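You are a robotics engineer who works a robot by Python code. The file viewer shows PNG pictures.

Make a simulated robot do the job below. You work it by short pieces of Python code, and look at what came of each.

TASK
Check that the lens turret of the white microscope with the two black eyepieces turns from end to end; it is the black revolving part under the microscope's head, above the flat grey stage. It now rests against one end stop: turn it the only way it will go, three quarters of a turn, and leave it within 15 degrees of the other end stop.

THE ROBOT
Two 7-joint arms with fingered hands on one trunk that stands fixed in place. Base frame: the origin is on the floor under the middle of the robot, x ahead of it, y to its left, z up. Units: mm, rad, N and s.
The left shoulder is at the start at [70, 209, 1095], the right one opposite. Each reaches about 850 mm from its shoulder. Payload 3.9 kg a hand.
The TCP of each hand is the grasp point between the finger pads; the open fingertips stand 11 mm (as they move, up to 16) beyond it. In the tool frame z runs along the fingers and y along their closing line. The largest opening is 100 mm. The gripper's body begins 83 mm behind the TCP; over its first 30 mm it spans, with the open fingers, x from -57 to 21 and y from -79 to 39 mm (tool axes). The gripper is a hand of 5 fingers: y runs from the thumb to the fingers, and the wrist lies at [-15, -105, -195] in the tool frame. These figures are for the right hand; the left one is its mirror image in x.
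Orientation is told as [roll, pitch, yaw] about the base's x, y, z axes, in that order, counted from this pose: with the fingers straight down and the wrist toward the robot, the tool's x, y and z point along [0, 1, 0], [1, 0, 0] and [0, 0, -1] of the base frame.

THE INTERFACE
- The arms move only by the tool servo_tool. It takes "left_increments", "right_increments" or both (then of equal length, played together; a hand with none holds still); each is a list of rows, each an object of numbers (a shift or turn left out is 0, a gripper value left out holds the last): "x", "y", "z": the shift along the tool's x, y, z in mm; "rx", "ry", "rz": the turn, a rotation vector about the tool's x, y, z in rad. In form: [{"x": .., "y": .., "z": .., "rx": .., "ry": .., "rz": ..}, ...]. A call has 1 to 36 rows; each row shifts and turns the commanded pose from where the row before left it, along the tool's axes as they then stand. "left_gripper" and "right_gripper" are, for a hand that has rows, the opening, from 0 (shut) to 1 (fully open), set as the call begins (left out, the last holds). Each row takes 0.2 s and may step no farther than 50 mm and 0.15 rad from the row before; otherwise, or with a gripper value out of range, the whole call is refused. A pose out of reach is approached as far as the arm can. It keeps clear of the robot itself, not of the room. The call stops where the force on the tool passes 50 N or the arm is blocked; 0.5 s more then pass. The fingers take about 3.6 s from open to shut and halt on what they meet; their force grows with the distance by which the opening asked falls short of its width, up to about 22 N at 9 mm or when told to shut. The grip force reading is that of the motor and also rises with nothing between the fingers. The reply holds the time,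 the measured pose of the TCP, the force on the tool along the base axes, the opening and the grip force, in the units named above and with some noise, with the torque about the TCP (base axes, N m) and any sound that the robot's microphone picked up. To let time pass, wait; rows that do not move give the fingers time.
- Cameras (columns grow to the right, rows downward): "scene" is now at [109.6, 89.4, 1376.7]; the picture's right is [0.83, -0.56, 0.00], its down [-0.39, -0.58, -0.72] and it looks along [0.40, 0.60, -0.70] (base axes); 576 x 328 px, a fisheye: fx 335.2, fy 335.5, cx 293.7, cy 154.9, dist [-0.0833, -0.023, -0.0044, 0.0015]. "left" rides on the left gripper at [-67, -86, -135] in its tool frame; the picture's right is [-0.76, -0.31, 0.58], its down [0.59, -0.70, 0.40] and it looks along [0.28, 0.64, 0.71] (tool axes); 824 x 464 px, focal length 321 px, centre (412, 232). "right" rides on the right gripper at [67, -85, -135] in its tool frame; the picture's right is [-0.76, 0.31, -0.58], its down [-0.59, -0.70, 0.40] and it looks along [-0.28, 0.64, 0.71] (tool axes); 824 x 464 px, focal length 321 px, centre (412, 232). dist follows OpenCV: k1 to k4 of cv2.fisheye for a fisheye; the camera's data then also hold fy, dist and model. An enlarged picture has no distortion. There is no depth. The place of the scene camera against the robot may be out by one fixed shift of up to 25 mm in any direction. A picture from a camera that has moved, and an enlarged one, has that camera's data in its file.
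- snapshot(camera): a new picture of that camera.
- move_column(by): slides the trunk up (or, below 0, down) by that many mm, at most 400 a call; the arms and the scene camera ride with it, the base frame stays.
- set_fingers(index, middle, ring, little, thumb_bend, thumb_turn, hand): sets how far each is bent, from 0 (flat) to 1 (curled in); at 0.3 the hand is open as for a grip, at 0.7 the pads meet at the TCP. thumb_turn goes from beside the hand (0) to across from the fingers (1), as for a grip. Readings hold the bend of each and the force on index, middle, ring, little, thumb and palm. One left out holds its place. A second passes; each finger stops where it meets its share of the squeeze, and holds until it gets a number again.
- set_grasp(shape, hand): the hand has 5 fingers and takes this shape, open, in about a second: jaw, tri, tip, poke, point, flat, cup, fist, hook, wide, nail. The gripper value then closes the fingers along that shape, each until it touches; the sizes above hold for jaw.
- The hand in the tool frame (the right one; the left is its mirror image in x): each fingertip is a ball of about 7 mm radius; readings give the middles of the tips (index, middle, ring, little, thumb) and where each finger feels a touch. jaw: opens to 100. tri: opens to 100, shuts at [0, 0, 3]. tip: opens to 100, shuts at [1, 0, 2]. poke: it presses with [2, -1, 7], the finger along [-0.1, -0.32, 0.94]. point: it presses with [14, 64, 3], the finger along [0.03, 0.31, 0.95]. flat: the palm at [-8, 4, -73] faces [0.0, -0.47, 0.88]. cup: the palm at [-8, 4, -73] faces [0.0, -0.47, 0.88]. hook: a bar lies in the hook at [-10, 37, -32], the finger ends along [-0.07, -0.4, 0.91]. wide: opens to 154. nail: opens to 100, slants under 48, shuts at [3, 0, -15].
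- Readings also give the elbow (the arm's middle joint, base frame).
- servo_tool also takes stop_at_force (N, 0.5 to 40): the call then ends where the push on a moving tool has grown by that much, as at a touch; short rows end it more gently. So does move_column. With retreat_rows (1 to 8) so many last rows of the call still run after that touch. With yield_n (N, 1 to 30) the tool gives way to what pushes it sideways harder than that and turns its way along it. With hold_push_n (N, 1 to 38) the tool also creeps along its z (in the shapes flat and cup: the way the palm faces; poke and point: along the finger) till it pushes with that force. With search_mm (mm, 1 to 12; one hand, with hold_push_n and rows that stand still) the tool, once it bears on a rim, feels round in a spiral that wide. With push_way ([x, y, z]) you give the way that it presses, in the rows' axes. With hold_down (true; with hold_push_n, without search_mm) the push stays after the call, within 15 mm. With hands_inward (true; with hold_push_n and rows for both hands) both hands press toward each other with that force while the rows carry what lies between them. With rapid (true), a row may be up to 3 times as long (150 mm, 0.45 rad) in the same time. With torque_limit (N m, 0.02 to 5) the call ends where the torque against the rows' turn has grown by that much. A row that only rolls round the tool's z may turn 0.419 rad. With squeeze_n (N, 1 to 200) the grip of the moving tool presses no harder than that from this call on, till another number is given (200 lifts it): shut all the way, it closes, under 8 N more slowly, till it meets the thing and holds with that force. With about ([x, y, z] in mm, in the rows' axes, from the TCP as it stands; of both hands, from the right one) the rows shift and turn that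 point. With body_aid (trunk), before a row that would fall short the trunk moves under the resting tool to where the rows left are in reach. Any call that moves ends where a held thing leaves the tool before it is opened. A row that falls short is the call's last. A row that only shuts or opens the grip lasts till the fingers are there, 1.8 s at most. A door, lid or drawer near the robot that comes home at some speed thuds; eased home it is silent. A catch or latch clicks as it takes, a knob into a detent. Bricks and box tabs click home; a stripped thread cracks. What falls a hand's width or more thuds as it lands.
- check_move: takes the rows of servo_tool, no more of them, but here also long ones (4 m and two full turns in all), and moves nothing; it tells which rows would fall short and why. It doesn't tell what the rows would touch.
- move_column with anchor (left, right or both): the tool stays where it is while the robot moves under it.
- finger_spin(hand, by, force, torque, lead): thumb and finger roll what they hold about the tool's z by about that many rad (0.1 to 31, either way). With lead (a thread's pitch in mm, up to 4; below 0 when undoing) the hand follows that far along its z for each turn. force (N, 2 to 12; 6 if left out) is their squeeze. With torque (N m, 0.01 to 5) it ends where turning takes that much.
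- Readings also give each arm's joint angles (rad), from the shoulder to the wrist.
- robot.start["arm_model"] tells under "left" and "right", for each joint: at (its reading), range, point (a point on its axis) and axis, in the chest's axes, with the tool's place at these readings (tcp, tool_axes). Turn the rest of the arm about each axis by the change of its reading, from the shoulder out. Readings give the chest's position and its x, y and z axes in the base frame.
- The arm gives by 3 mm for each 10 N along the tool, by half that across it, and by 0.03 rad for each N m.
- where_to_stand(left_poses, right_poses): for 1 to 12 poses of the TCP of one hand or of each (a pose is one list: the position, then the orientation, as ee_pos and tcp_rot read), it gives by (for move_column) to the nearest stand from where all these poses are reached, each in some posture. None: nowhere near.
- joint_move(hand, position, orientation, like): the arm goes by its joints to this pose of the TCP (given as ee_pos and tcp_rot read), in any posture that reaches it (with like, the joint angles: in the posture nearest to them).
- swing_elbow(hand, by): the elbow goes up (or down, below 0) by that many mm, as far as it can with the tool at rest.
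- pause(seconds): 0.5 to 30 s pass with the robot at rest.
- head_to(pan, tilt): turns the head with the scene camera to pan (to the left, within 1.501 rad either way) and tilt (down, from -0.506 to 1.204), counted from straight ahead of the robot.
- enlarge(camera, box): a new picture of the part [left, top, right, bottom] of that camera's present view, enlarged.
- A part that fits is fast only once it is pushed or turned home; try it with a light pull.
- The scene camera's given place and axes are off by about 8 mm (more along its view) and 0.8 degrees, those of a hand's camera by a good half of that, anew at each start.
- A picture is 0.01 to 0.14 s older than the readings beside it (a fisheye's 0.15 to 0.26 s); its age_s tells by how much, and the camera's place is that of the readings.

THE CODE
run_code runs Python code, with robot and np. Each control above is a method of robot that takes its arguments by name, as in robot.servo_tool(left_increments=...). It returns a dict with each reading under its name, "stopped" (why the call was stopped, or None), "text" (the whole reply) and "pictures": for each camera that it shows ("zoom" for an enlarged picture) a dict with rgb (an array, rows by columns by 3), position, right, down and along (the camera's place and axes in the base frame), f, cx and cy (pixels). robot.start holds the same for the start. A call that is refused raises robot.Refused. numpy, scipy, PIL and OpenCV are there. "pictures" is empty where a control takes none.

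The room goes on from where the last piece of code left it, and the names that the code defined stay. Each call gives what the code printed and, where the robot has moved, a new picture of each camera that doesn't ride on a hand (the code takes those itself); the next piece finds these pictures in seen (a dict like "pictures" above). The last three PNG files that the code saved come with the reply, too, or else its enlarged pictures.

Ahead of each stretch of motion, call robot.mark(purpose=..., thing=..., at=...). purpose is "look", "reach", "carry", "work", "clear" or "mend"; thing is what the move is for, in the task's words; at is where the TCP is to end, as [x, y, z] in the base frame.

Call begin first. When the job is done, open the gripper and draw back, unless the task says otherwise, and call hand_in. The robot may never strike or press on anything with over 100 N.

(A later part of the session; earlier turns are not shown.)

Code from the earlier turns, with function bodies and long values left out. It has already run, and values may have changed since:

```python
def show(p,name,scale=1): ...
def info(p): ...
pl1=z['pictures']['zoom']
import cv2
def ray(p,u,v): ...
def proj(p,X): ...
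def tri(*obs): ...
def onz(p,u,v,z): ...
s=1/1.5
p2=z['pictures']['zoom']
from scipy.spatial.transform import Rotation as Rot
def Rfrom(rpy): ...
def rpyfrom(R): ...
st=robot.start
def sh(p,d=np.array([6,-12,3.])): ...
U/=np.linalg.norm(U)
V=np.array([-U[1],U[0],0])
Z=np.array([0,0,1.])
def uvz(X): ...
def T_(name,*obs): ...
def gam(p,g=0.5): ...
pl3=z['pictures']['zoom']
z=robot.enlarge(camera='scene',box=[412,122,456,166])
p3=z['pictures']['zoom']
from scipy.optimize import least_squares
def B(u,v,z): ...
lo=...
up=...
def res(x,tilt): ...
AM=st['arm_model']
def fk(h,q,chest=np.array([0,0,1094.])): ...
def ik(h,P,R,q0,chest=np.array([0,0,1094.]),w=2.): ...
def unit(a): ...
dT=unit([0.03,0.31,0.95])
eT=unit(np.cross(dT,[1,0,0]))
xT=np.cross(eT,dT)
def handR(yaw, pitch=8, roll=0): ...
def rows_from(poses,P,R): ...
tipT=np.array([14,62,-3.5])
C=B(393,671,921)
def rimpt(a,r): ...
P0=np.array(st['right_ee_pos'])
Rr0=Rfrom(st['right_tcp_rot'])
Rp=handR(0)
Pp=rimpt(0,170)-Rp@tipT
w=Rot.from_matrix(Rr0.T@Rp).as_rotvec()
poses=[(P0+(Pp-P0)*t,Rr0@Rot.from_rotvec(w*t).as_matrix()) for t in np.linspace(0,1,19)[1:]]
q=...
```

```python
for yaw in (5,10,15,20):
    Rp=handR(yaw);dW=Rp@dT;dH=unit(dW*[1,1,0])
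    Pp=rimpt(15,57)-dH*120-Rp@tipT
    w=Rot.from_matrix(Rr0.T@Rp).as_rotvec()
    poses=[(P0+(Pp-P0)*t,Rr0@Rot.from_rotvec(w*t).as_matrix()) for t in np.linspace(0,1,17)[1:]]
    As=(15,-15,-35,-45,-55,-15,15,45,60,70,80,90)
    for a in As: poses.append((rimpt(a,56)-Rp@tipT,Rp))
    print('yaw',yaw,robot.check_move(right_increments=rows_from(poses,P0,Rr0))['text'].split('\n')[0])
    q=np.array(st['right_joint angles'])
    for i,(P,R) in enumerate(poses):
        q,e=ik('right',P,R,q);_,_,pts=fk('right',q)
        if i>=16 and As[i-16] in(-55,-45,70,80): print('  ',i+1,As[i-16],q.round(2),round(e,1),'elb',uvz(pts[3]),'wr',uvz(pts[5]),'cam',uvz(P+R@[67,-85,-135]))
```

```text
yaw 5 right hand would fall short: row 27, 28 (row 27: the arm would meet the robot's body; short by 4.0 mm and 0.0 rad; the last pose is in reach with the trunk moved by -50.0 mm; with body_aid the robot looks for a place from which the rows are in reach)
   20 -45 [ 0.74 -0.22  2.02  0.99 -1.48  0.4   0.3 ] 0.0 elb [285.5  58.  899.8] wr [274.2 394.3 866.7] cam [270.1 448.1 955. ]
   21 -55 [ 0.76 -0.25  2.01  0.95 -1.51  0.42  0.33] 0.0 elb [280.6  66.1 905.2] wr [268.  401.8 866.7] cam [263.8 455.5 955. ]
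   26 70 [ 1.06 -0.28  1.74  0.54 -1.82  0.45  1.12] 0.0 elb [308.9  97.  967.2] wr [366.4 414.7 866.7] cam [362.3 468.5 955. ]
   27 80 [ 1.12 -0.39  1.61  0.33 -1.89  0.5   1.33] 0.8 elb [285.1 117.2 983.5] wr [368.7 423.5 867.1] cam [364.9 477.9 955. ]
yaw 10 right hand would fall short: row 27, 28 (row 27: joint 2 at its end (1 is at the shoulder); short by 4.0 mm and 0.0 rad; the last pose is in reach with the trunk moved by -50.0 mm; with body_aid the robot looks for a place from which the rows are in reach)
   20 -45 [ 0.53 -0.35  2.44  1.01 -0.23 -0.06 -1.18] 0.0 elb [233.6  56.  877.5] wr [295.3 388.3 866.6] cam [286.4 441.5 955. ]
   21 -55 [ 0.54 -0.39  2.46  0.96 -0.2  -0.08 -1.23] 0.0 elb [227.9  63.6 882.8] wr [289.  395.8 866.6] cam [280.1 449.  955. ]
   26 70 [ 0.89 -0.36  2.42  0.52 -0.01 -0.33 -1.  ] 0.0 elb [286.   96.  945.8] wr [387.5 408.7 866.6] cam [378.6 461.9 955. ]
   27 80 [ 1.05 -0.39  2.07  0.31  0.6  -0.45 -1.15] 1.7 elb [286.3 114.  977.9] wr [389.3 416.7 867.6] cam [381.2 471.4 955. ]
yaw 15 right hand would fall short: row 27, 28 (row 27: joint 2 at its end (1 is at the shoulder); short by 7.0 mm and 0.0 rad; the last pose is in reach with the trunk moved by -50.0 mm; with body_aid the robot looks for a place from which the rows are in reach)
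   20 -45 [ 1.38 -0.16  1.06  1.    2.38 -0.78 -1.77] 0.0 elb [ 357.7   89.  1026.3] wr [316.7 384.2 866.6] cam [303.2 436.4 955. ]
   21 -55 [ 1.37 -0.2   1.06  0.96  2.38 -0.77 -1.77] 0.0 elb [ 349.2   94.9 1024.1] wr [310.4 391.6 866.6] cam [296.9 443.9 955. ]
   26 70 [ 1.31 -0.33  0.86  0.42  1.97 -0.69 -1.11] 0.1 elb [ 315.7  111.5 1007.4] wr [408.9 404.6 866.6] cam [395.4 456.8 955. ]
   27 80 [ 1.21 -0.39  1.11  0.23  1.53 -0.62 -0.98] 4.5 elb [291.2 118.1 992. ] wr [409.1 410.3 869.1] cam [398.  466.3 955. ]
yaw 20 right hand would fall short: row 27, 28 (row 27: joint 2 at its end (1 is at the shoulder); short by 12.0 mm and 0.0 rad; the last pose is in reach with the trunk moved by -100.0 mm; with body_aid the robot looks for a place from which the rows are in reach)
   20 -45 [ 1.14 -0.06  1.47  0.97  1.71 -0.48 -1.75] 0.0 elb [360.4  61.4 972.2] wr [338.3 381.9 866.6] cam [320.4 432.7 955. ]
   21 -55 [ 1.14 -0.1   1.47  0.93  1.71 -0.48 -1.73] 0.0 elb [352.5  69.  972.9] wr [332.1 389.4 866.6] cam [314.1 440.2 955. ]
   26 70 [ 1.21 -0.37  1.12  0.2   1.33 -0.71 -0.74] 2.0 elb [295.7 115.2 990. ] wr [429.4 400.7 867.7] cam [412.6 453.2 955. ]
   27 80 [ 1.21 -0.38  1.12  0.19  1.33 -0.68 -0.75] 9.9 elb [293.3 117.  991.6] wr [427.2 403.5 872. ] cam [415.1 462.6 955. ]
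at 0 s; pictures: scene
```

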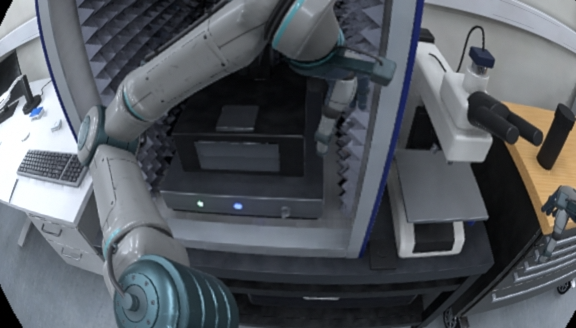

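```python
for dz in (-100,-150):
  ch=np.array([0,0,1094.+dz])
  for yaw in (0,4):
    Rp=handR(yaw);dH=unit((Rp@dT)*[1,1,0])
    Pp=rimpt(-55,57)-dH*130-Rp@tipT;Ps=P0+[0,0,dz]
    w=Rot.from_matrix(Rr0.T@Rp).as_rotvec()
    poses=[(Ps+(Pp-Ps)*t,Rr0@Rot.from_rotvec(w*t).as_matrix()) for t in np.linspace(0,1,17)[1:]]
    As=(-60,-30,0,30,60,70)
    for a in As: poses.append((rimpt(a,56)-Rp@tipT,Rp))
    print('dz',dz,'yaw',yaw)
    q=np.array(st['right_joint angles'])
    for i,(P,R) in enumerate(poses):
        q,e=ik('right',P,R,q,ch);_,_,pts=fk('right',q,ch)
        if i>=16: print('  ',As[i-16],q.round(2),round(e,1),'elb',uvz(pts[3]),'wr',uvz(pts[5]),'cam',uvz(P+R@[67,-85,-135]))
# eyepiece ends: midpoint lies on the microscope's middle plane
o,d=ray(sh(p2),515*s,389*s);print('eyepiece ends',uvz(o+d*(393-o@U)/(d@U)))
```

```text
dz -100 yaw 0
   -60 [ 1.18 -0.19  1.65  1.13 -0.83  0.82 -0.  ] 0.0 elb [338.4  89.5 889.6] wr [245.  413.7 866.7] cam [245.5 467.6 955. ]
   -30 [ 1.18 -0.09  1.65  1.24 -0.81  0.83 -0.02] 0.0 elb [361.   69.4 886.8] wr [265.5 393.2 866.7] cam [266.  447.1 955. ]
   0 [ 1.18 -0.03  1.66  1.25 -0.81  0.77  0.01] 0.0 elb [373.4  57.8 887.7] wr [293.5 385.7 866.7] cam [294.  439.6 955. ]
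   30 [ 1.19 -0.03  1.69  1.16 -0.82  0.68  0.09] 0.0 elb [373.1  59.9 891. ] wr [321.5 393.2 866.7] cam [322.  447.1 955. ]
   60 [ 1.21 -0.12  1.71  0.98 -0.88  0.56  0.21] 0.0 elb [357.9  77.3 896.9] wr [342.  413.7 866.7] cam [342.5 467.6 955. ]
   70 [ 1.21 -0.16  1.73  0.89 -0.92  0.52  0.27] 0.0 elb [349.   86.  899.7] wr [346.1 422.5 866.7] cam [346.7 476.5 955. ]
dz -100 yaw 4
   -60 [ 1.07 -0.16  1.8   1.15 -0.85  0.65 -0.07] 0.0 elb [335.8  77.5 864.5] wr [261.2 407.3 866.7] cam [258.  461.1 955. ]
   -30 [ 1.06 -0.06  1.8   1.26 -0.82  0.65 -0.09] 0.0 elb [356.6  57.1 860.6] wr [281.7 386.8 866.6] cam [278.5 440.6 955. ]
   0 [ 1.07 -0.01  1.81  1.27 -0.81  0.59 -0.05] 0.0 elb [368.   46.3 861.6] wr [309.7 379.3 866.7] cam [306.5 433.1 955. ]
   30 [ 1.08 -0.02  1.85  1.17 -0.83  0.49  0.02] 0.0 elb [367.2  50.  865.5] wr [337.7 386.8 866.7] cam [334.5 440.6 955. ]
   60 [ 1.09 -0.11  1.92  0.98 -0.93  0.37  0.14] 0.0 elb [351.3  69.3 871.5] wr [358.2 407.3 866.7] cam [355.  461.1 955. ]
   70 [ 1.09 -0.16  1.95  0.9  -1.    0.32  0.21] 0.0 elb [342.   78.7 874.4] wr [362.3 416.2 866.7] cam [359.1 470.  955. ]
dz -150 yaw 0
   -60 [ 1.32 -0.17  1.62  1.19 -0.65  0.87 -0.07] 0.0 elb [352.4  93.2 876.2] wr [245.  413.7 866.7] cam [245.5 467.6 955. ]
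   -30 [ 1.32 -0.07  1.62  1.3  -0.64  0.88 -0.08] 0.0 elb [374.6  73.2 874.6] wr [265.5 393.2 866.7] cam [266.  447.1 955. ]
   0 [ 1.32 -0.01  1.64  1.31 -0.63  0.82 -0.05] 0.0 elb [386.7  60.7 874.5] wr [293.5 385.7 866.7] cam [294.  439.6 955. ]
   30 [ 1.32 -0.01  1.66  1.22 -0.63  0.72  0.  ] 0.0 elb [386.4  61.5 875.5] wr [321.5 393.2 866.7] cam [322.  447.1 955. ]
   60 [ 1.32 -0.09  1.69  1.05 -0.66  0.6   0.08] 0.0 elb [371.7  77.  877.6] wr [342.  413.7 866.7] cam [342.5 467.6 955. ]
   70 [ 1.32 -0.13  1.7   0.97 -0.68  0.56  0.12] 0.0 elb [363.2  85.  878.8] wr [346.1 422.5 866.7] cam [346.7 476.5 955. ]
dz -150 yaw 4
   -60 [ 1.22 -0.14  1.74  1.22 -0.66  0.72 -0.14] 0.0 elb [354.6  82.6 852.5] wr [261.2 407.3 866.7] cam [258.  461.1 955. ]
   -30 [ 1.22 -0.04  1.74  1.32 -0.64  0.72 -0.15] 0.0 elb [375.2  62.3 849.8] wr [281.7 386.8 866.7] cam [278.5 440.6 955. ]
   0 [ 1.22  0.02  1.76  1.32 -0.62  0.66 -0.12] 0.0 elb [386.4  50.4 850.3] wr [309.7 379.3 866.7] cam [306.5 433.1 955. ]
   30 [ 1.23  0.01  1.79  1.23 -0.62  0.56 -0.07] 0.0 elb [385.6  52.4 852.6] wr [337.7 386.8 866.7] cam [334.5 440.6 955. ]
   60 [ 1.23 -0.07  1.83  1.06 -0.66  0.44 -0.  ] 0.0 elb [370.9  69.6 856.1] wr [358.2 407.3 866.7] cam [355.  461.1 955. ]
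   70 [ 1.23 -0.11  1.86  0.98 -0.68  0.4   0.03] 0.0 elb [362.4  78.1 857.6] wr [362.3 416.2 866.7] cam [359.1 470.  955. ]
eyepiece ends [ 393.   444.8 1124.3]
at 0 s; pictures: none, as the robot has not moved
```

```python
Rp=handR(2);Pp=B(388,520,921)-Rp@tipT
robot.mark(purpose='reach',thing='lens turret of the white microscope',at=[float(x) for x in Pp])
r=robot.move_column(by=-100,anchor='left');print(r['stopped'],r['left_ee_pos'],r['left_elbow'],r['left_force'])
r=robot.set_grasp(shape='point',hand='right');print(r['text'])
last=r
pr4=robot.snapshot(camera='right')['pictures']['right'];show(pr4,'r4.png');print(proj(pr4,C))
```

```text
None [368.8, 335.3, 1098.3] [68.6, 496.8, 1098.1] [-0.1, -0.8, -0.6]
t: 3.4
left_ee_pos: [368.6, 335.2, 1098.3]
left_tcp_rot: [0.001, 0.001, 0.419]
left_force: [-0.1, -0.3, -0.4]
left_ft_torque: [0.02, 0.04, 0.01]
left_grip_width: 99.8
left_finger_force: 0.0
left_shape: jaw
left_bend: [0.3, 0.3, 0.3, 0.3, 0.3, 0.98]
left_finger forces: [0.1, 0.0, 0.1, 0.0, 0.0, 0.0]
left_fingertips: [[-6.6, 54.9, -0.2], [11.6, 57.0, 4.2], [27.8, 58.3, -0.4], [43.0, 54.2, -21.4], [0.1, -59.0, 2.4]]
left_joint angles: [1.475, 1.646, 2.485, 2.307, 0.679, 2.354, -3.023]
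left_elbow: [66.7, 499.7, 1096.4]
right_ee_pos: [589.2, 0.3, 977.1]
right_tcp_rot: [0.001, -0.002, 0.418]
right_force: [-0.6, -1.0, -0.5]
right_ft_torque: [0.0, -0.01, -0.02]
right_grip_width: 0.4
right_finger_force: 0.1
right_shape: point
right_bend: [0.25, 0.97, 0.97, 0.95, 0.92, 0.59]
right_finger forces: [0.1, 0.0, 0.1, 0.1, 0.1, 0.0]
right_fingertips: [[14.2, 63.9, -3.8], [-10.0, -17.2, -40.2], [-23.3, -19.8, -44.8], [-34.9, -17.6, -47.1], [18.2, 33.7, -25.9]]
right_joint angles: [2.414, 0.351, 0.81, 1.667, 1.738, 0.777, -2.646]
right_elbow: [268.9, -287.5, 1268.4]
trunk travel left (down, up): [-714.0, 126.0]
chest position: [0.2, 0.3, 1072.4]
chest axes: [[1.0, 0.0, 0.0], [0.0, 1.0, 0.0], [0.0, 0.0, 1.0]]
head pan, tilt: [0.983, 0.77]
[[259.90893519 -41.90079486]]
at 3 s; pictures: scene, r4.png
```

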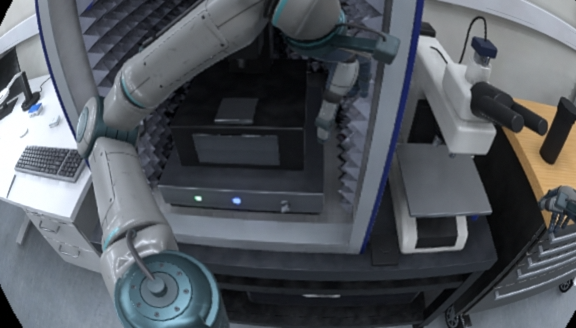

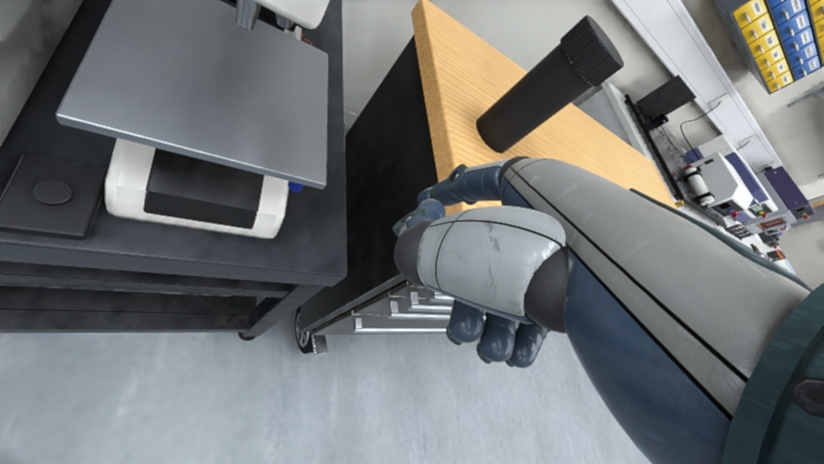

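```python
tipT=np.array([14.2,63.9,-3.8])
def cur(r): return np.array(r['right_ee_pos'],float),Rfrom(r['right_tcp_rot'])
Pc,Rc=cur(last);ch=np.array(last['chest position'])
for y0,k in ((2,0),(5,0.1),(8,0.15)):
    Rp=handR(y0);Pp=B(393,614,921)-95*unit((Rp@dT)*[1,1,0])-Rp@tipT
    w=Rot.from_matrix(Rc.T@Rp).as_rotvec()
    poses=[(Pc+(Pp-Pc)*t,Rc@Rot.from_rotvec(w*t).as_matrix()) for t in np.linspace(0,1,17)[1:]]
    As=(0,-30,-50,-65,-30,0,30,50,60,70)
    for a in As: R=handR(y0+k*a);poses.append((rimpt(a,55)-R@tipT,R))
    print(y0,k,robot.check_move(right_increments=rows_from(poses,Pc,Rc))['text'].split('\n')[0])
    q=np.array(last['right_joint angles'])
    for i,(P,R) in enumerate(poses):
        q,e=ik('right',P,R,q,ch);_,_,pts=fk('right',q,ch)
        if i>=16: print('  ',As[i-16],q.round(2),round(e,1),'elb',uvz(pts[3]),'wr',uvz(pts[5]),'cam',uvz(P+R@[67,-85,-135]))
z=robot.enlarge(camera='right',box=[200,0,340,80]); pr5=z['pictures']['zoom']; show(pr5,'r5.png')
z=robot.enlarge(camera='scene',box=[506,165,576,250]); p5=z['pictures']['zoom']; show(p5,'z5.png')
```

```text
2 0 every row is in reach
   0 [ 0.77 -0.14  2.03  1.1  -1.26  0.44  0.1 ] 0.1 elb [307.8  45.2 879.6] wr [299.6 383.  866.5] cam [298.3 436.9 954.8]
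   -30 [ 0.76 -0.19  2.01  1.09 -1.27  0.48  0.06] 0.0 elb [294.7  53.2 878.6] wr [272.2 390.4 866.4] cam [270.8 444.3 954.8]
   -50 [ 0.77 -0.25  2.    1.02 -1.31  0.5   0.09] 0.0 elb [283.6  66.  884.8] wr [257.5 402.7 866.4] cam [256.2 456.6 954.8]
   -65 [ 0.79 -0.3   1.99  0.94 -1.37  0.51  0.16] 0.0 elb [275.1  78.7 894. ] wr [249.8 414.8 866.4] cam [248.5 468.7 954.8]
   -30 [ 0.77 -0.18  2.    1.09 -1.26  0.49  0.06] 0.0 elb [296.8  53.4 880.1] wr [272.2 390.4 866.4] cam [270.8 444.3 954.8]
   0 [ 0.78 -0.13  2.02  1.1  -1.26  0.45  0.11] 0.0 elb [309.8  45.3 881.1] wr [299.7 383.  866.4] cam [298.3 436.9 954.8]
   30 [ 0.83 -0.14  2.03  1.   -1.35  0.39  0.27] 0.0 elb [315.8  53.5 893.2] wr [327.1 390.4 866.4] cam [325.8 444.3 954.8]
   50 [ 0.91 -0.18  2.    0.87 -1.47  0.38  0.47] 0.0 elb [316.8  68.3 910.4] wr [341.8 402.7 866.5] cam [340.5 456.6 954.8]
   60 [ 0.95 -0.21  1.96  0.78 -1.54  0.39  0.6 ] 0.0 elb [315.   78.5 922.1] wr [347.3 410.5 866.4] cam [346.  464.4 954.8]
   70 [ 1.01 -0.26  1.91  0.67 -1.61  0.4   0.74] 0.0 elb [310.2  90.8 935.8] wr [351.3 419.2 866.4] cam [350.  473.1 954.8]
5 0.1 every row is in reach
   0 [ 0.52 -0.31  2.46  1.11 -0.92  0.06 -0.54] 0.1 elb [242.2  47.9 851.3] wr [312.  378.4 866.5] cam [307.8 432.2 954.8]
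   -30 [ 0.48 -0.39  2.44  1.09 -1.4   0.16 -0.19] 0.2 elb [217.5  56.9 852.9] wr [272.2 390.3 866.6] cam [270.8 444.3 954.8]
   -50 [ 0.57 -0.39  2.31  1.   -1.54  0.33 -0.01] 0.0 elb [229.1  68.5 865.8] wr [249.5 406.  866.5] cam [250.  460.  954.8]
   -65 [ 0.7  -0.39  2.14  0.9  -1.5   0.49  0.08] 0.0 elb [245.1  83.4 886. ] wr [235.8 420.9 866.4] cam [237.7 474.8 954.8]
   -30 [ 0.67 -0.23  2.14  1.09 -1.32  0.39 -0.  ] 0.0 elb [273.9  52.3 866.7] wr [272.2 390.4 866.4] cam [270.8 444.3 954.8]
   0 [ 0.69 -0.16  2.17  1.11 -1.29  0.27  0.08] 0.0 elb [293.9  40.8 867.2] wr [312.  378.5 866.4] cam [307.8 432.2 954.8]
   30 [ 0.84 -0.1   2.06  1.01 -1.56  0.23  0.57] 0.1 elb [324.5  45.8 892.5] wr [351.9 381.9 866.5] cam [345.1 435.4 954.8]
   50 [ 1.01 -0.1   1.84  0.86 -1.75  0.31  1.  ] 0.1 elb [344.1  60.9 928.1] wr [375.  391.9 866.5] cam [366.3 445.1 954.8]
   60 [ 1.09 -0.13  1.73  0.77 -1.84  0.36  1.2 ] 0.0 elb [344.6  72.5 945.4] wr [384.8 398.8 866.4] cam [375.1 451.8 954.8]
   70 [ 1.15 -0.18  1.62  0.64 -1.92  0.42  1.4 ] 0.0 elb [337.9  86.5 960.8] wr [393.1 406.5 866.4] cam [382.6 459.4 954.8]
8 0.15 every row is in reach
   0 [ 0.57 -0.25  2.41  1.11 -0.54  0.03 -0.8 ] 0.0 elb [260.3  42.8 853.2] wr [324.6 374.5 866.4] cam [317.6 428.  954.8]
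   -30 [ 0.47 -0.39  2.47  1.1  -1.27  0.11 -0.32] 0.4 elb [216.7  55.7 851.8] wr [278.4 387.8 866.8] cam [275.6 441.9 954.8]
   -50 [ 0.56 -0.39  2.32  1.01 -1.54  0.31 -0.01] 0.1 elb [228.4  67.8 864.9] wr [251.5 405.2 866.5] cam [251.6 459.1 954.8]
   -65 [ 0.7  -0.39  2.13  0.89 -1.5   0.5   0.08] 0.0 elb [245.6  84.  886.9] wr [234.8 421.3 866.4] cam [237.  475.2 954.8]
   -30 [ 0.68 -0.21  2.12  1.1  -1.3   0.37  0.02] 0.0 elb [280.9  49.9 868.1] wr [278.3 388.  866.4] cam [275.6 441.9 954.8]
   0 [ 0.7  -0.14  2.18  1.11 -1.32  0.19  0.17] 0.0 elb [299.6  37.3 867.7] wr [324.5 374.5 866.5] cam [317.6 428.  954.8]
   30 [ 0.99 -0.03  1.84  0.99 -1.7   0.29  0.95] 0.1 elb [355.3  43.7 920.3] wr [371.  377.2 866.5] cam [360.1 430.  954.8]
   50 [ 1.16 -0.06  1.58  0.82 -1.89  0.41  1.39] 0.1 elb [363.4  63.9 958.8] wr [398.6 387.3 866.4] cam [384.9 439.4 954.8]
   60 [ 1.22 -0.12  1.46  0.7  -1.98  0.48  1.59] 0.0 elb [356.2  78.  972.9] wr [410.7 394.3 866.4] cam [395.5 446.  954.8]
   70 [ 1.26 -0.21  1.33  0.54 -2.07  0.55  1.79] 0.0 elb [339.4  95.  981.5] wr [421.3 402.3 866.4] cam [404.8 453.6 954.8]
at 3 s; pictures: scene, r5.png, z5.png
```

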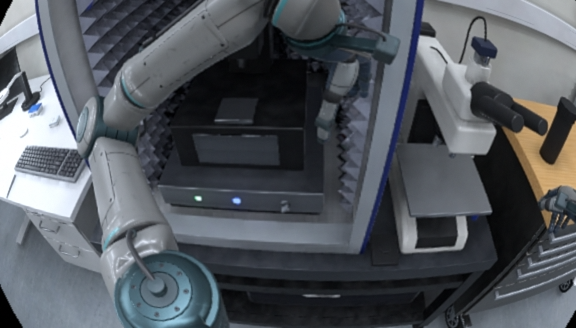

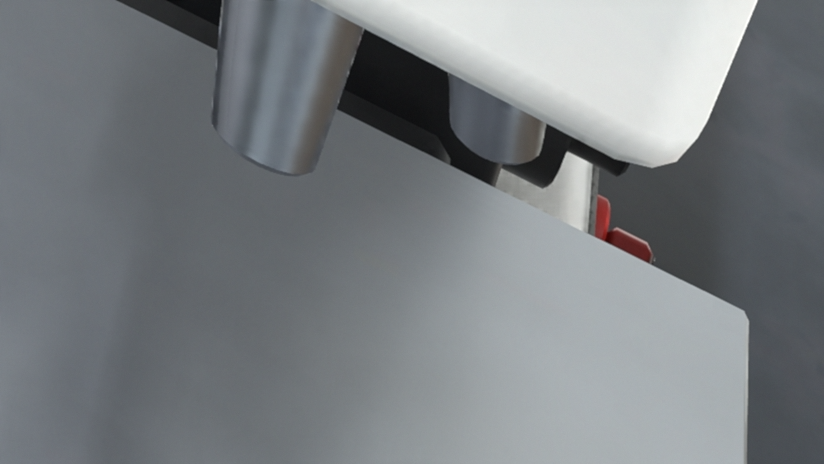

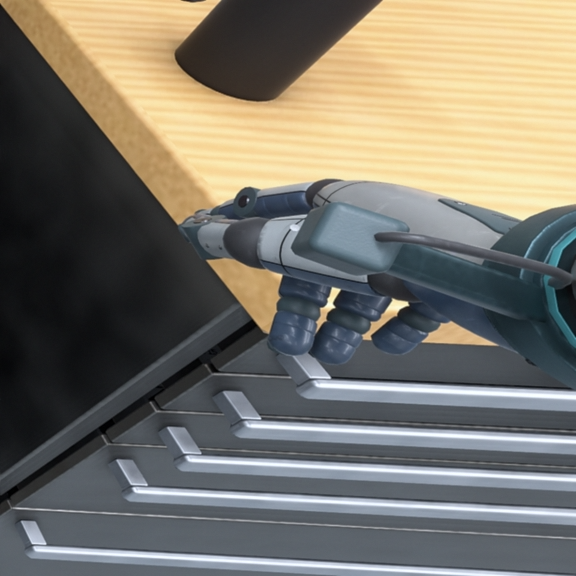

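```python
def ease(n):
    v=np.minimum(1,np.minimum(np.arange(1,n+1),np.arange(n,0,-1))/3.);return np.cumsum(v)/v.sum()
def rep(r):
    P,R=cur(r);tips=P+np.array(r['right_fingertips'])@R.T
    print('t',r['t'],'stopped',r['stopped'],'tip',uvz(tips[0]),'thumb',uvz(tips[4]),'F(uvz)',uvz(r['right_force']),'T',r['right_ft_torque'],'ff',r['right_finger forces'],'tipT',r['right_fingertips'][0],'q',r['right_joint angles'],'chest',r['chest position'][2])
    for ln in r['text'].split('\n'):
        k=ln.split(':')[0]
        if k not in st and ln.strip(): print('   >>',ln)
Rp=handR(2);Pp=B(393,614,921)-95*unit((Rp@dT)*[1,1,0])-Rp@tipT
w=Rot.from_matrix(Rc.T@Rp).as_rotvec()
poses=[(Pc+(Pp-Pc)*t,Rc@Rot.from_rotvec(w*t).as_matrix()) for t in ease(16)]
robot.mark(purpose='reach',thing='lens turret of the white microscope',at=[float(x) for x in Pp])
last=robot.servo_tool(right_increments=rows_from(poses,Pc,Rc));rep(last);print(cur(last)[0]-Pp,rpyfrom(Rp),last['right_tcp_rot'])
pr6=robot.snapshot(camera='right')['pictures']['right'];show(pr6,'r6.png');c=proj(pr6,C)[0];print(c)
z=robot.enlarge(camera='right',box=[int(c[0]-125),int(c[1]-65),int(c[0]+125),int(c[1]+75)]); pr7=z['pictures']['zoom']; show(gam(pr7,.7),'r7.png',1.5)
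```

```text
t 7.1 stopped None tip [394.2 517.1 920.5] thumb [371.3 486.8 921.4] F(uvz) [-0.4 -0.1 -0.2] T [0.02, -0.01, -0.02] ff [0.0, 0.0, 0.1, 0.1, 0.0, 0.1] tipT [13.7, 61.8, -4.1] q [0.674, 0.223, 1.962, 1.6, -1.045, 0.572, -0.134] chest 1071.9
   >> right joints allow a turn about the tool's z of: [5.061, -5.411]
[-0.82413373 -0.86040973 -0.1118926 ] [ 1.67504301 -0.03394272 -0.27494665] [1.672, -0.037, -0.272]
[369.47421065 241.64426289]
at 7 s; pictures: scene, r6.png, r7.png
```

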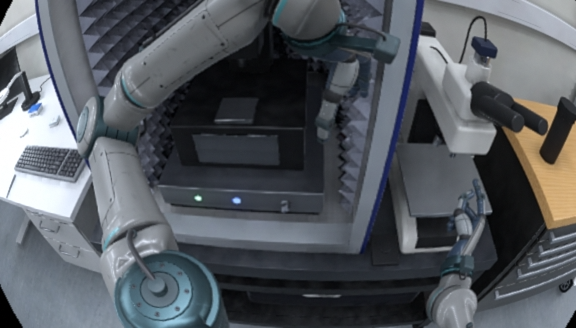

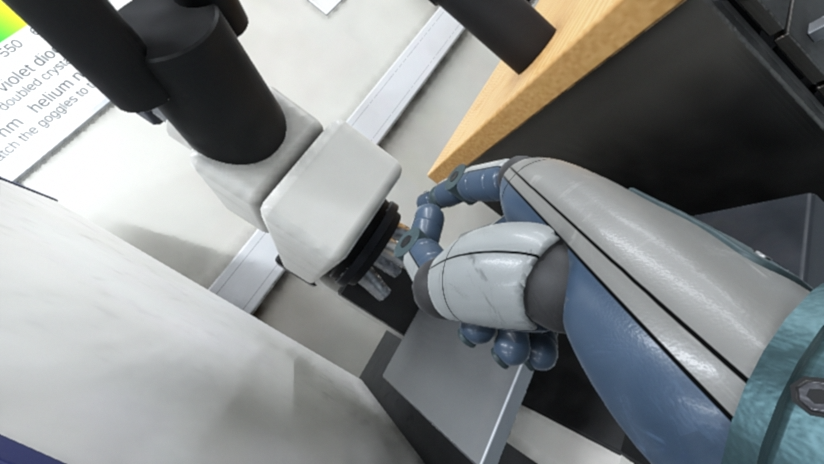

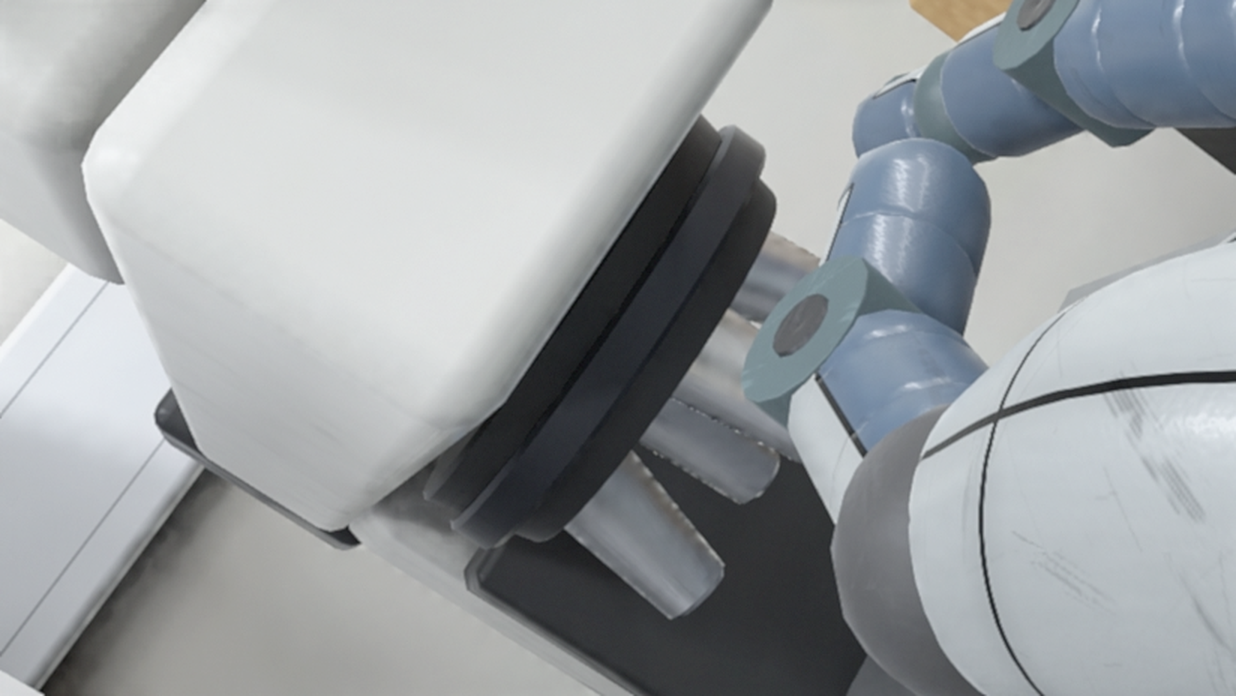

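```python
def upright(p,target,f,W=1200,H=800,level=False):
    o=np.array(p['position'],float);a=unit(target-o)
    if level: a=unit(a*[1,1,0])
    rt=unit(np.cross(a,Z));dn=np.cross(a,rt)
    q=dict(position=o,right=rt,down=dn,along=a,f=f,cx=W/2,cy=H/2)
    q['cy']-=proj(q,target)[0][1]-H/2
    uu,vv=np.meshgrid(np.arange(W),np.arange(H))
    D=((uu-q['cx'])/f)[...,None]*rt+((vv-q['cy'])/f)[...,None]*dn+a
    m=proj(p,o+D.reshape(-1,3)*100).reshape(H,W,2).astype(np.float32)
    q['rgb']=cv2.remap(np.asarray(p['rgb']).astype(np.uint8),m[...,0]-.5,m[...,1]-.5,cv2.INTER_CUBIC);return q
def circ(c,r,n=90): t=np.linspace(0,2*np.pi,n);return c+r*(np.cos(t)[:,None]*U+np.sin(t)[:,None]*V)
def over(p,curves,pts=()):
    q=dict(p);im=np.ascontiguousarray(np.asarray(p['rgb']).astype(np.uint8)).copy()
    for cv in curves: cv2.polylines(im,[proj(p,cv).round().astype(np.int32)],False,(255,60,60),1)
    for X in pts: cv2.circle(im,tuple(int(round(x)) for x in proj(p,X)[0]),3,(0,255,0),-1)
    q['rgb']=im;return q
def tipsW(r): P,R=cur(r);return P+np.array(r['right_fingertips'])@R.T
u7=upright(gam(pr7,.6),C,2200,level=True);show(over(u7,[],tipsW(last)[[0,4]]),'u7.png')
z=robot.enlarge(camera='left',box=[460,50,680,180]); pl7=z['pictures']['zoom']; show(over(gam(pl7,.7),[],tipsW(last)),'l7.png',1.5)
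z=robot.enlarge(camera='scene',box=[400,110,520,260]); p7=z['pictures']['zoom']; show(over(sh(gam(p7,.7)),[],tipsW(last)),'z7.png',1.5)
print(info(u7)); last7=last
```

```text
{'position': array([442.7,  99.5, 954. ]), 'right': array([ 0.62693655, -0.77907032,  0.        ]), 'down': array([ 0., -0., -1.]), 'along': array([ 0.77907032,  0.62693655, -0.        ]), 'f': 2200, 'cx': 600.0, 'cy': np.float64(189.06183636329558)}
at 7 s; pictures: u7.png, l7.png, z7.png
```

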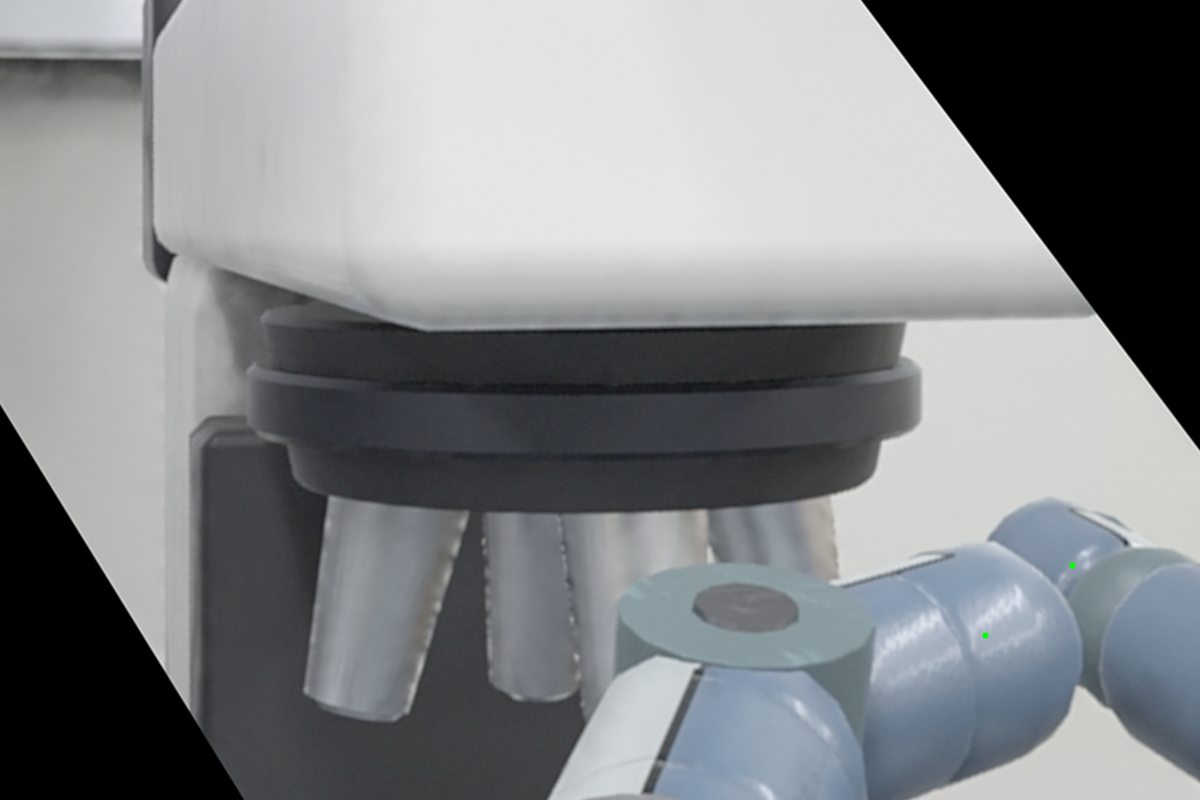

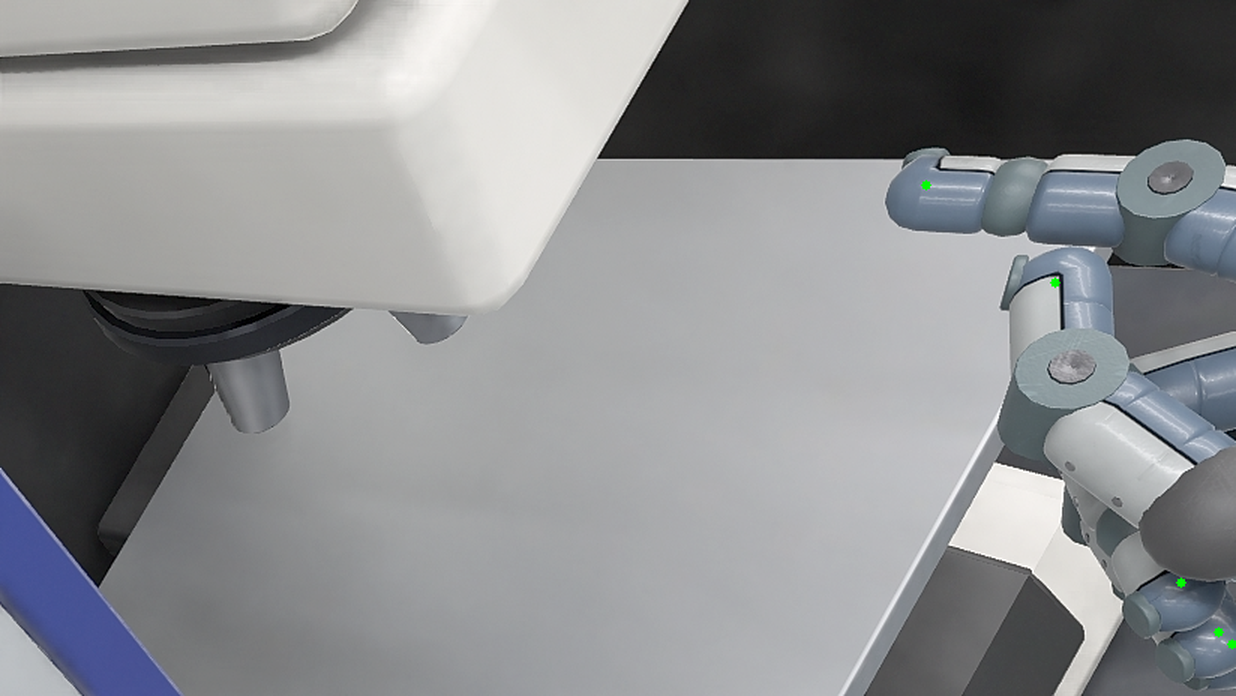

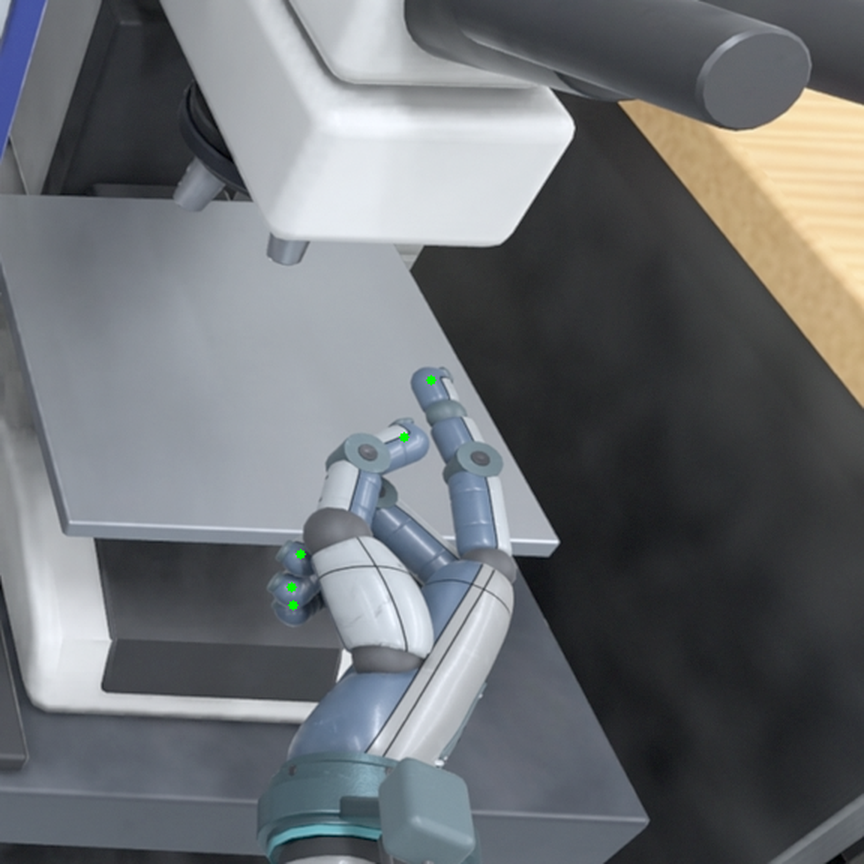

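```python
def res2(x):
    c=B(*x[:3]);R=x[3];h=x[4]
    out=list(0.5*res([*x,0],0))
    for u in (247,921):
        o,d=ray(u7,u,400);n=unit(np.cross(d,Z));out.append(2*(abs((c-o)@n)-R))
    for v,hh in ((452,0),(393,h)):
        o,d=ray(u7,584,v);D=np.linalg.norm((c-o)[:2])-R;out.append(2*(o[2]+d[2]*D/np.linalg.norm(d[:2])-c[2]-hh))
    return np.array(out)
f=least_squares(res2,[393,671,918,51,8]);print(f.x.round(2),f.fun.round(1))
T_('left obj',(u7,357,704),(pl3,537*s,540*s))
T_('left obj',(u7,357,704),(pl3,537*s,540*s),(sh(p3),404*s,517*s))
T_('front obj',(pr5,264,150),(pl1,470,236),(sh(p3),611*s,636*s))
T_('head corner',(u7,400,320),(pl7,490*s,300*s))
for nm,p,u,v in(('back',u7,534,690),('right',pr5,497,140)):
    print(nm,uvz(onz(p,u,v,873)))
```

```text
[390.88 669.81 919.55  51.12   8.  ] [-0.3 -0.4 -0.6 -0.9 -0.5 -0.4 -0.2 -0.3 -0.1 -0.9 -0.3  0.1 -0.1 -0.
 -0.  -1.  -0.6 -0.4 -0.2 -0.1  0.   0.2  0.3 -1.2 -0.7 -0.6 -1.1 -1.
 -1.   2.9  0.  -0.7 -1.1]
left obj [680.1 336.4 876.8] [355.7 670.2 876.8] [1.4, 1.4]
left obj [680.3 335.8 877. ] [356.2 669.8 877. ] [1.9, 0.9, 1.2]
front obj [691.3 288.6 872.8] [392.7 637.9 872.8] [1.0, 1.3, 1.9]
head corner [619.3 268.5 940.3] [346.  579.6 940.3] [1.5, 1.5]
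back [385.9 685.  873. ]
right [428.7 669.2 873. ]
at 7 s; pictures: none, as the robot has not moved
```

```python
C=B(391,670,923.);tipT=np.array([14,62,-4.]);Rw=handR(2)
def polar(X): d=np.array(X)-C;return round(float(np.degrees(np.arctan2(d@U,-d@V))),1),round(float(np.hypot(d@U,d@V)),1),round(float(X[2]),1)
def bez(pts,t):
    pts=[np.array(p,float) for p in pts]
    while len(pts)>1: pts=[a+(b-a)*t for a,b in zip(pts[:-1],pts[1:])]
    return pts[0]
Pcmd,Rcmd=Pp,Rp
t0=Pp+Rp@tipT
Pp=B(393,614,921)-95*unit((Rw@dT)*[1,1,0])-Rw@np.array([14.2,63.9,-3.8]);Pcmd,Rcmd=Pp,Rw;t0=Pp+Rw@tipT
poses=[(bez([t0,rimpt(-22,100),rimpt(-25,68)],t)-Rw@tipT,Rw) for t in ease(8)]
robot.mark(purpose='reach',thing='lens turret of the white microscope',at=[float(x) for x in rimpt(-25,58)-Rw@tipT])
last=robot.servo_tool(right_increments=rows_from(poses,Pcmd,Rcmd));Pcmd,Rcmd=poses[-1];rep(last);print(polar(tipsW(last)[0]))
def look(tag,dots=False):
    global uR,pL,pS
    pr=robot.snapshot(camera='right')['pictures']['right'];c=proj(pr,C-10*Z)[0]
    pz=robot.enlarge(camera='right',box=[int(c[0]-160),int(c[1]-90),int(c[0]+160),int(c[1]+90)])['pictures']['zoom']
    uR=upright(gam(pz,.6),C-10*Z,1500,W=900,H=560,level=True);show(uR,f'r{tag}.png')
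    pL=robot.enlarge(camera='left',box=[465,70,595,143])['pictures']['zoom'];show(gam(pL,.6),f'l{tag}.png')
    pS=robot.enlarge(camera='scene',box=[420,115,490,185])['pictures']['zoom'];show(gam(pS,.6),f's{tag}.png')
    hist[tag]=(uR,pL,pS,last)
hist={}
look('8')
```

```text
t 8.9 stopped None tip [360.2 607.9 923.1] thumb [337.3 577.5 923.9] F(uvz) [ 0.5  0.6 -0.3] T [-0.02, -0.02, 0.01] ff [0.0, 0.1, 0.1, 0.1, 0.1, 0.1] tipT [13.7, 61.8, -4.1] q [0.763, -0.115, 1.963, 1.192, -1.187, 0.532, -0.007] chest 1072.0
   >> right joints allow a turn about the tool's z of: [2.443, -0.873]
(-26.4, 69.3, 923.1)
at 9 s; pictures: scene, r8.png, l8.png, s8.png
```

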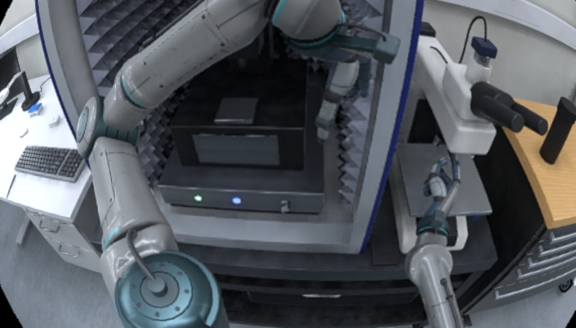

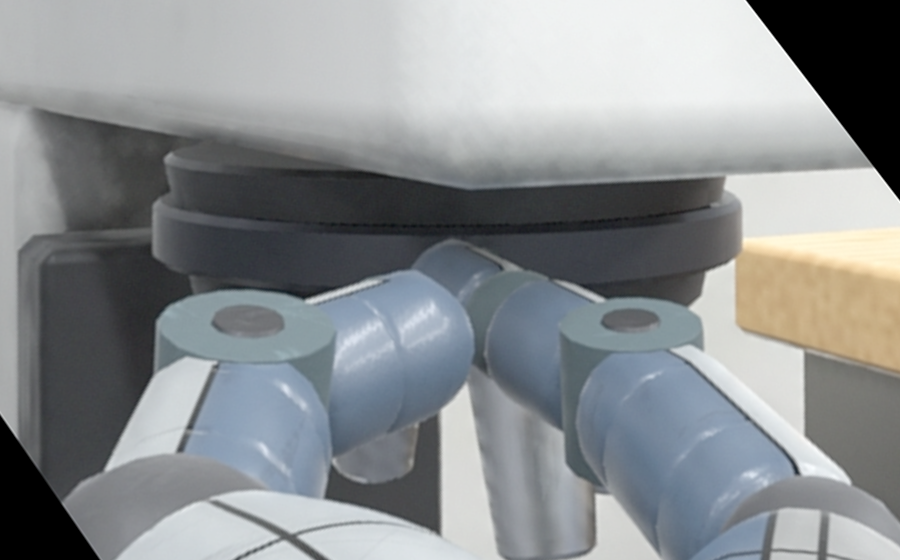

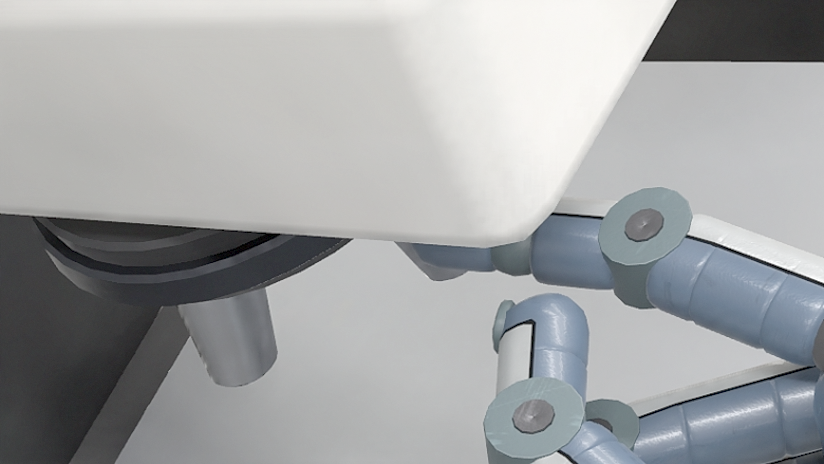

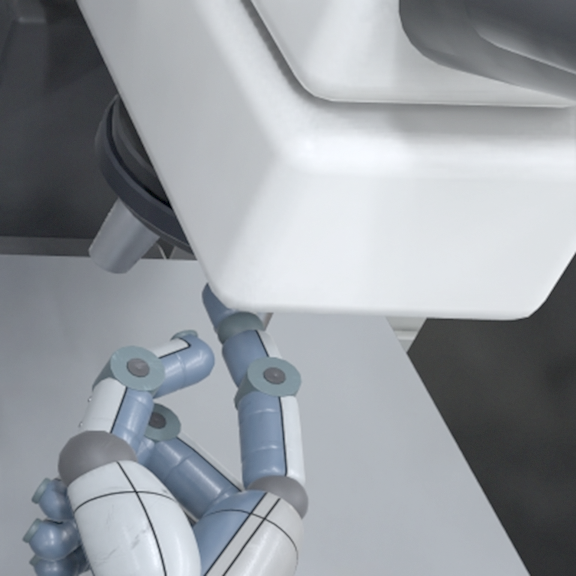

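```python
C=B(391,670,923.6)
poses=[(rimpt(-25,r_)-Rw@tipT,Rw) for r_ in (65,62,60,59,58,57,56,55,54,53,52)]
last=robot.servo_tool(right_increments=rows_from(poses,Pcmd,Rcmd),stop_at_force=2.0);rep(last);print(polar(tipsW(last)[0]),last['right_bend'])
look('9')
```

```text
t 11.2 stopped stopped in row 9 (right hand): the force on the tool changed by as much as was asked; the commanded pose now lies on the row's line, as far along as the tool got tip [367.3 618.7 924.7] thumb [344.1 587.2 924.8] F(uvz) [-0.7 -1.8 -0.3] T [0.01, 0.0, -0.05] ff [0.9, 0.0, 0.1, 0.1, 0.1, 0.0] tipT [14.3, 62.4, -3.0] q [0.789, -0.148, 1.967, 1.121, -1.216, 0.513, 0.047] chest 1072.0
   >> right_touch: [[11.0, 69.0, 0.7], -, -, -, -]
   >> right joints allow a turn about the tool's z of: [2.269, -0.698]
   >> stopped in row 9 (right hand): the force on the tool changed by as much as was asked; the commanded pose now lies on the row's line, as far along as the tool got
(-24.8, 56.6, 924.7) [0.27, 1.0, 1.0, 1.0, 1.0, 0.87]
at 11 s; pictures: scene, r9.png, l9.png, s9.png
```

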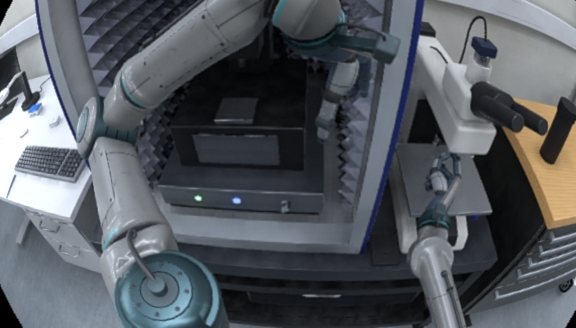

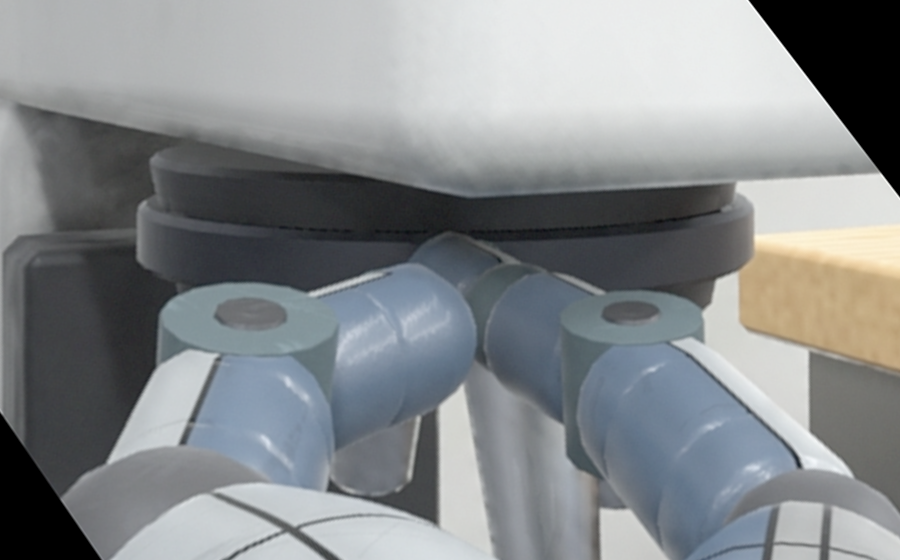

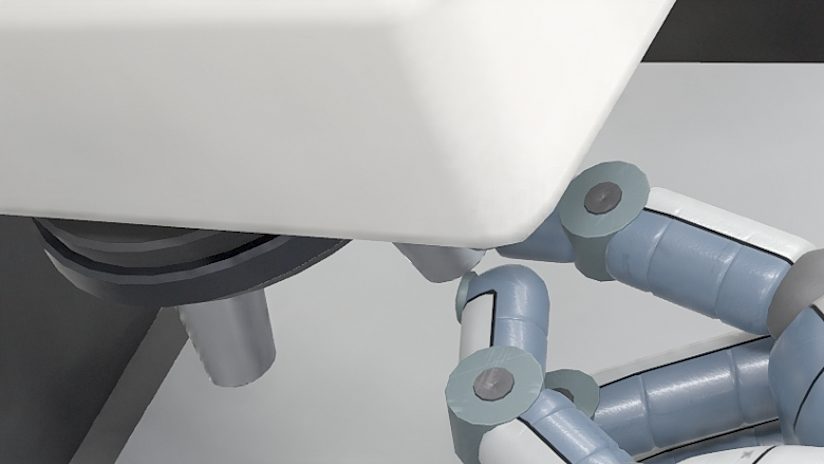

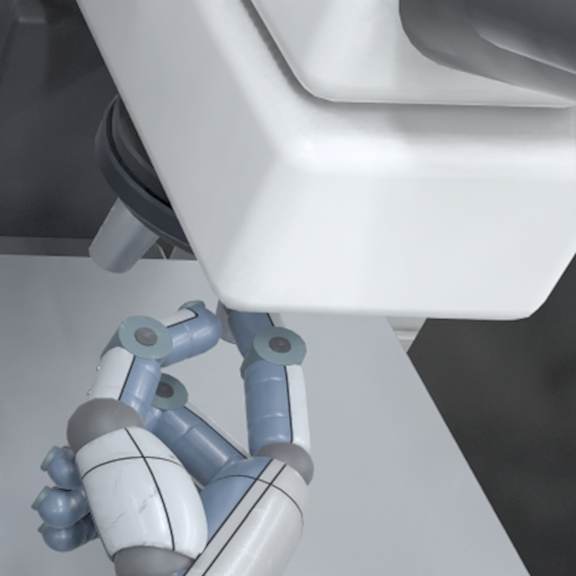

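```python
def shift(a,b,box):
    A=cv2.cvtColor(np.asarray(a['rgb']).astype(np.uint8),cv2.COLOR_RGB2GRAY).astype(np.float32);Bm=cv2.cvtColor(np.asarray(b['rgb']).astype(np.uint8),cv2.COLOR_RGB2GRAY).astype(np.float32)
    x0,y0,x1,y1=box;M=np.eye(2,3,dtype=np.float32)
    cc,M=cv2.findTransformECC(A[y0:y1,x0:x1],Bm[y0:y1,x0:x1],M,cv2.MOTION_TRANSLATION,(3,100,1e-6),None,5);return M[:,2].round(2),round(cc,3)
a,b=hist['8'][1],hist['9'][1]
print('left obj',shift(a,b,(190,320,300,400)),'head corner',shift(a,b,(560,20,700,130)),'ring',shift(a,b,(20,220,160,310)))
a,b=hist['8'][2],hist['9'][2]
print('left obj',shift(a,b,(80,225,150,285)),'head corner',shift(a,b,(480,240,576,340)),'ring',shift(a,b,(80,90,150,190)))
for p in (hist['9'][1],sh(hist['9'][2])): print('px per deg CCW',proj(p,rimpt(-89,34)-46*Z)-proj(p,rimpt(-90,34)-46*Z))
```

```text
left obj (array([-1.53,  0.29], dtype=float32), 0.988) head corner (array([-0.99,  0.97], dtype=float32), 1.0) ring (array([-0.42,  0.73], dtype=float32), 0.988)
left obj (array([-0.19, -0.25], dtype=float32), 0.991) head corner (array([0.22, 0.14], dtype=float32), 1.0) ring (array([ 0.08, -0.01], dtype=float32), 0.999)
px per deg CCW [[2.16735247 0.18998401]]
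px per deg CCW [[0.48665595 1.08077155]]
at 11 s; pictures: none, as the robot has not moved
```

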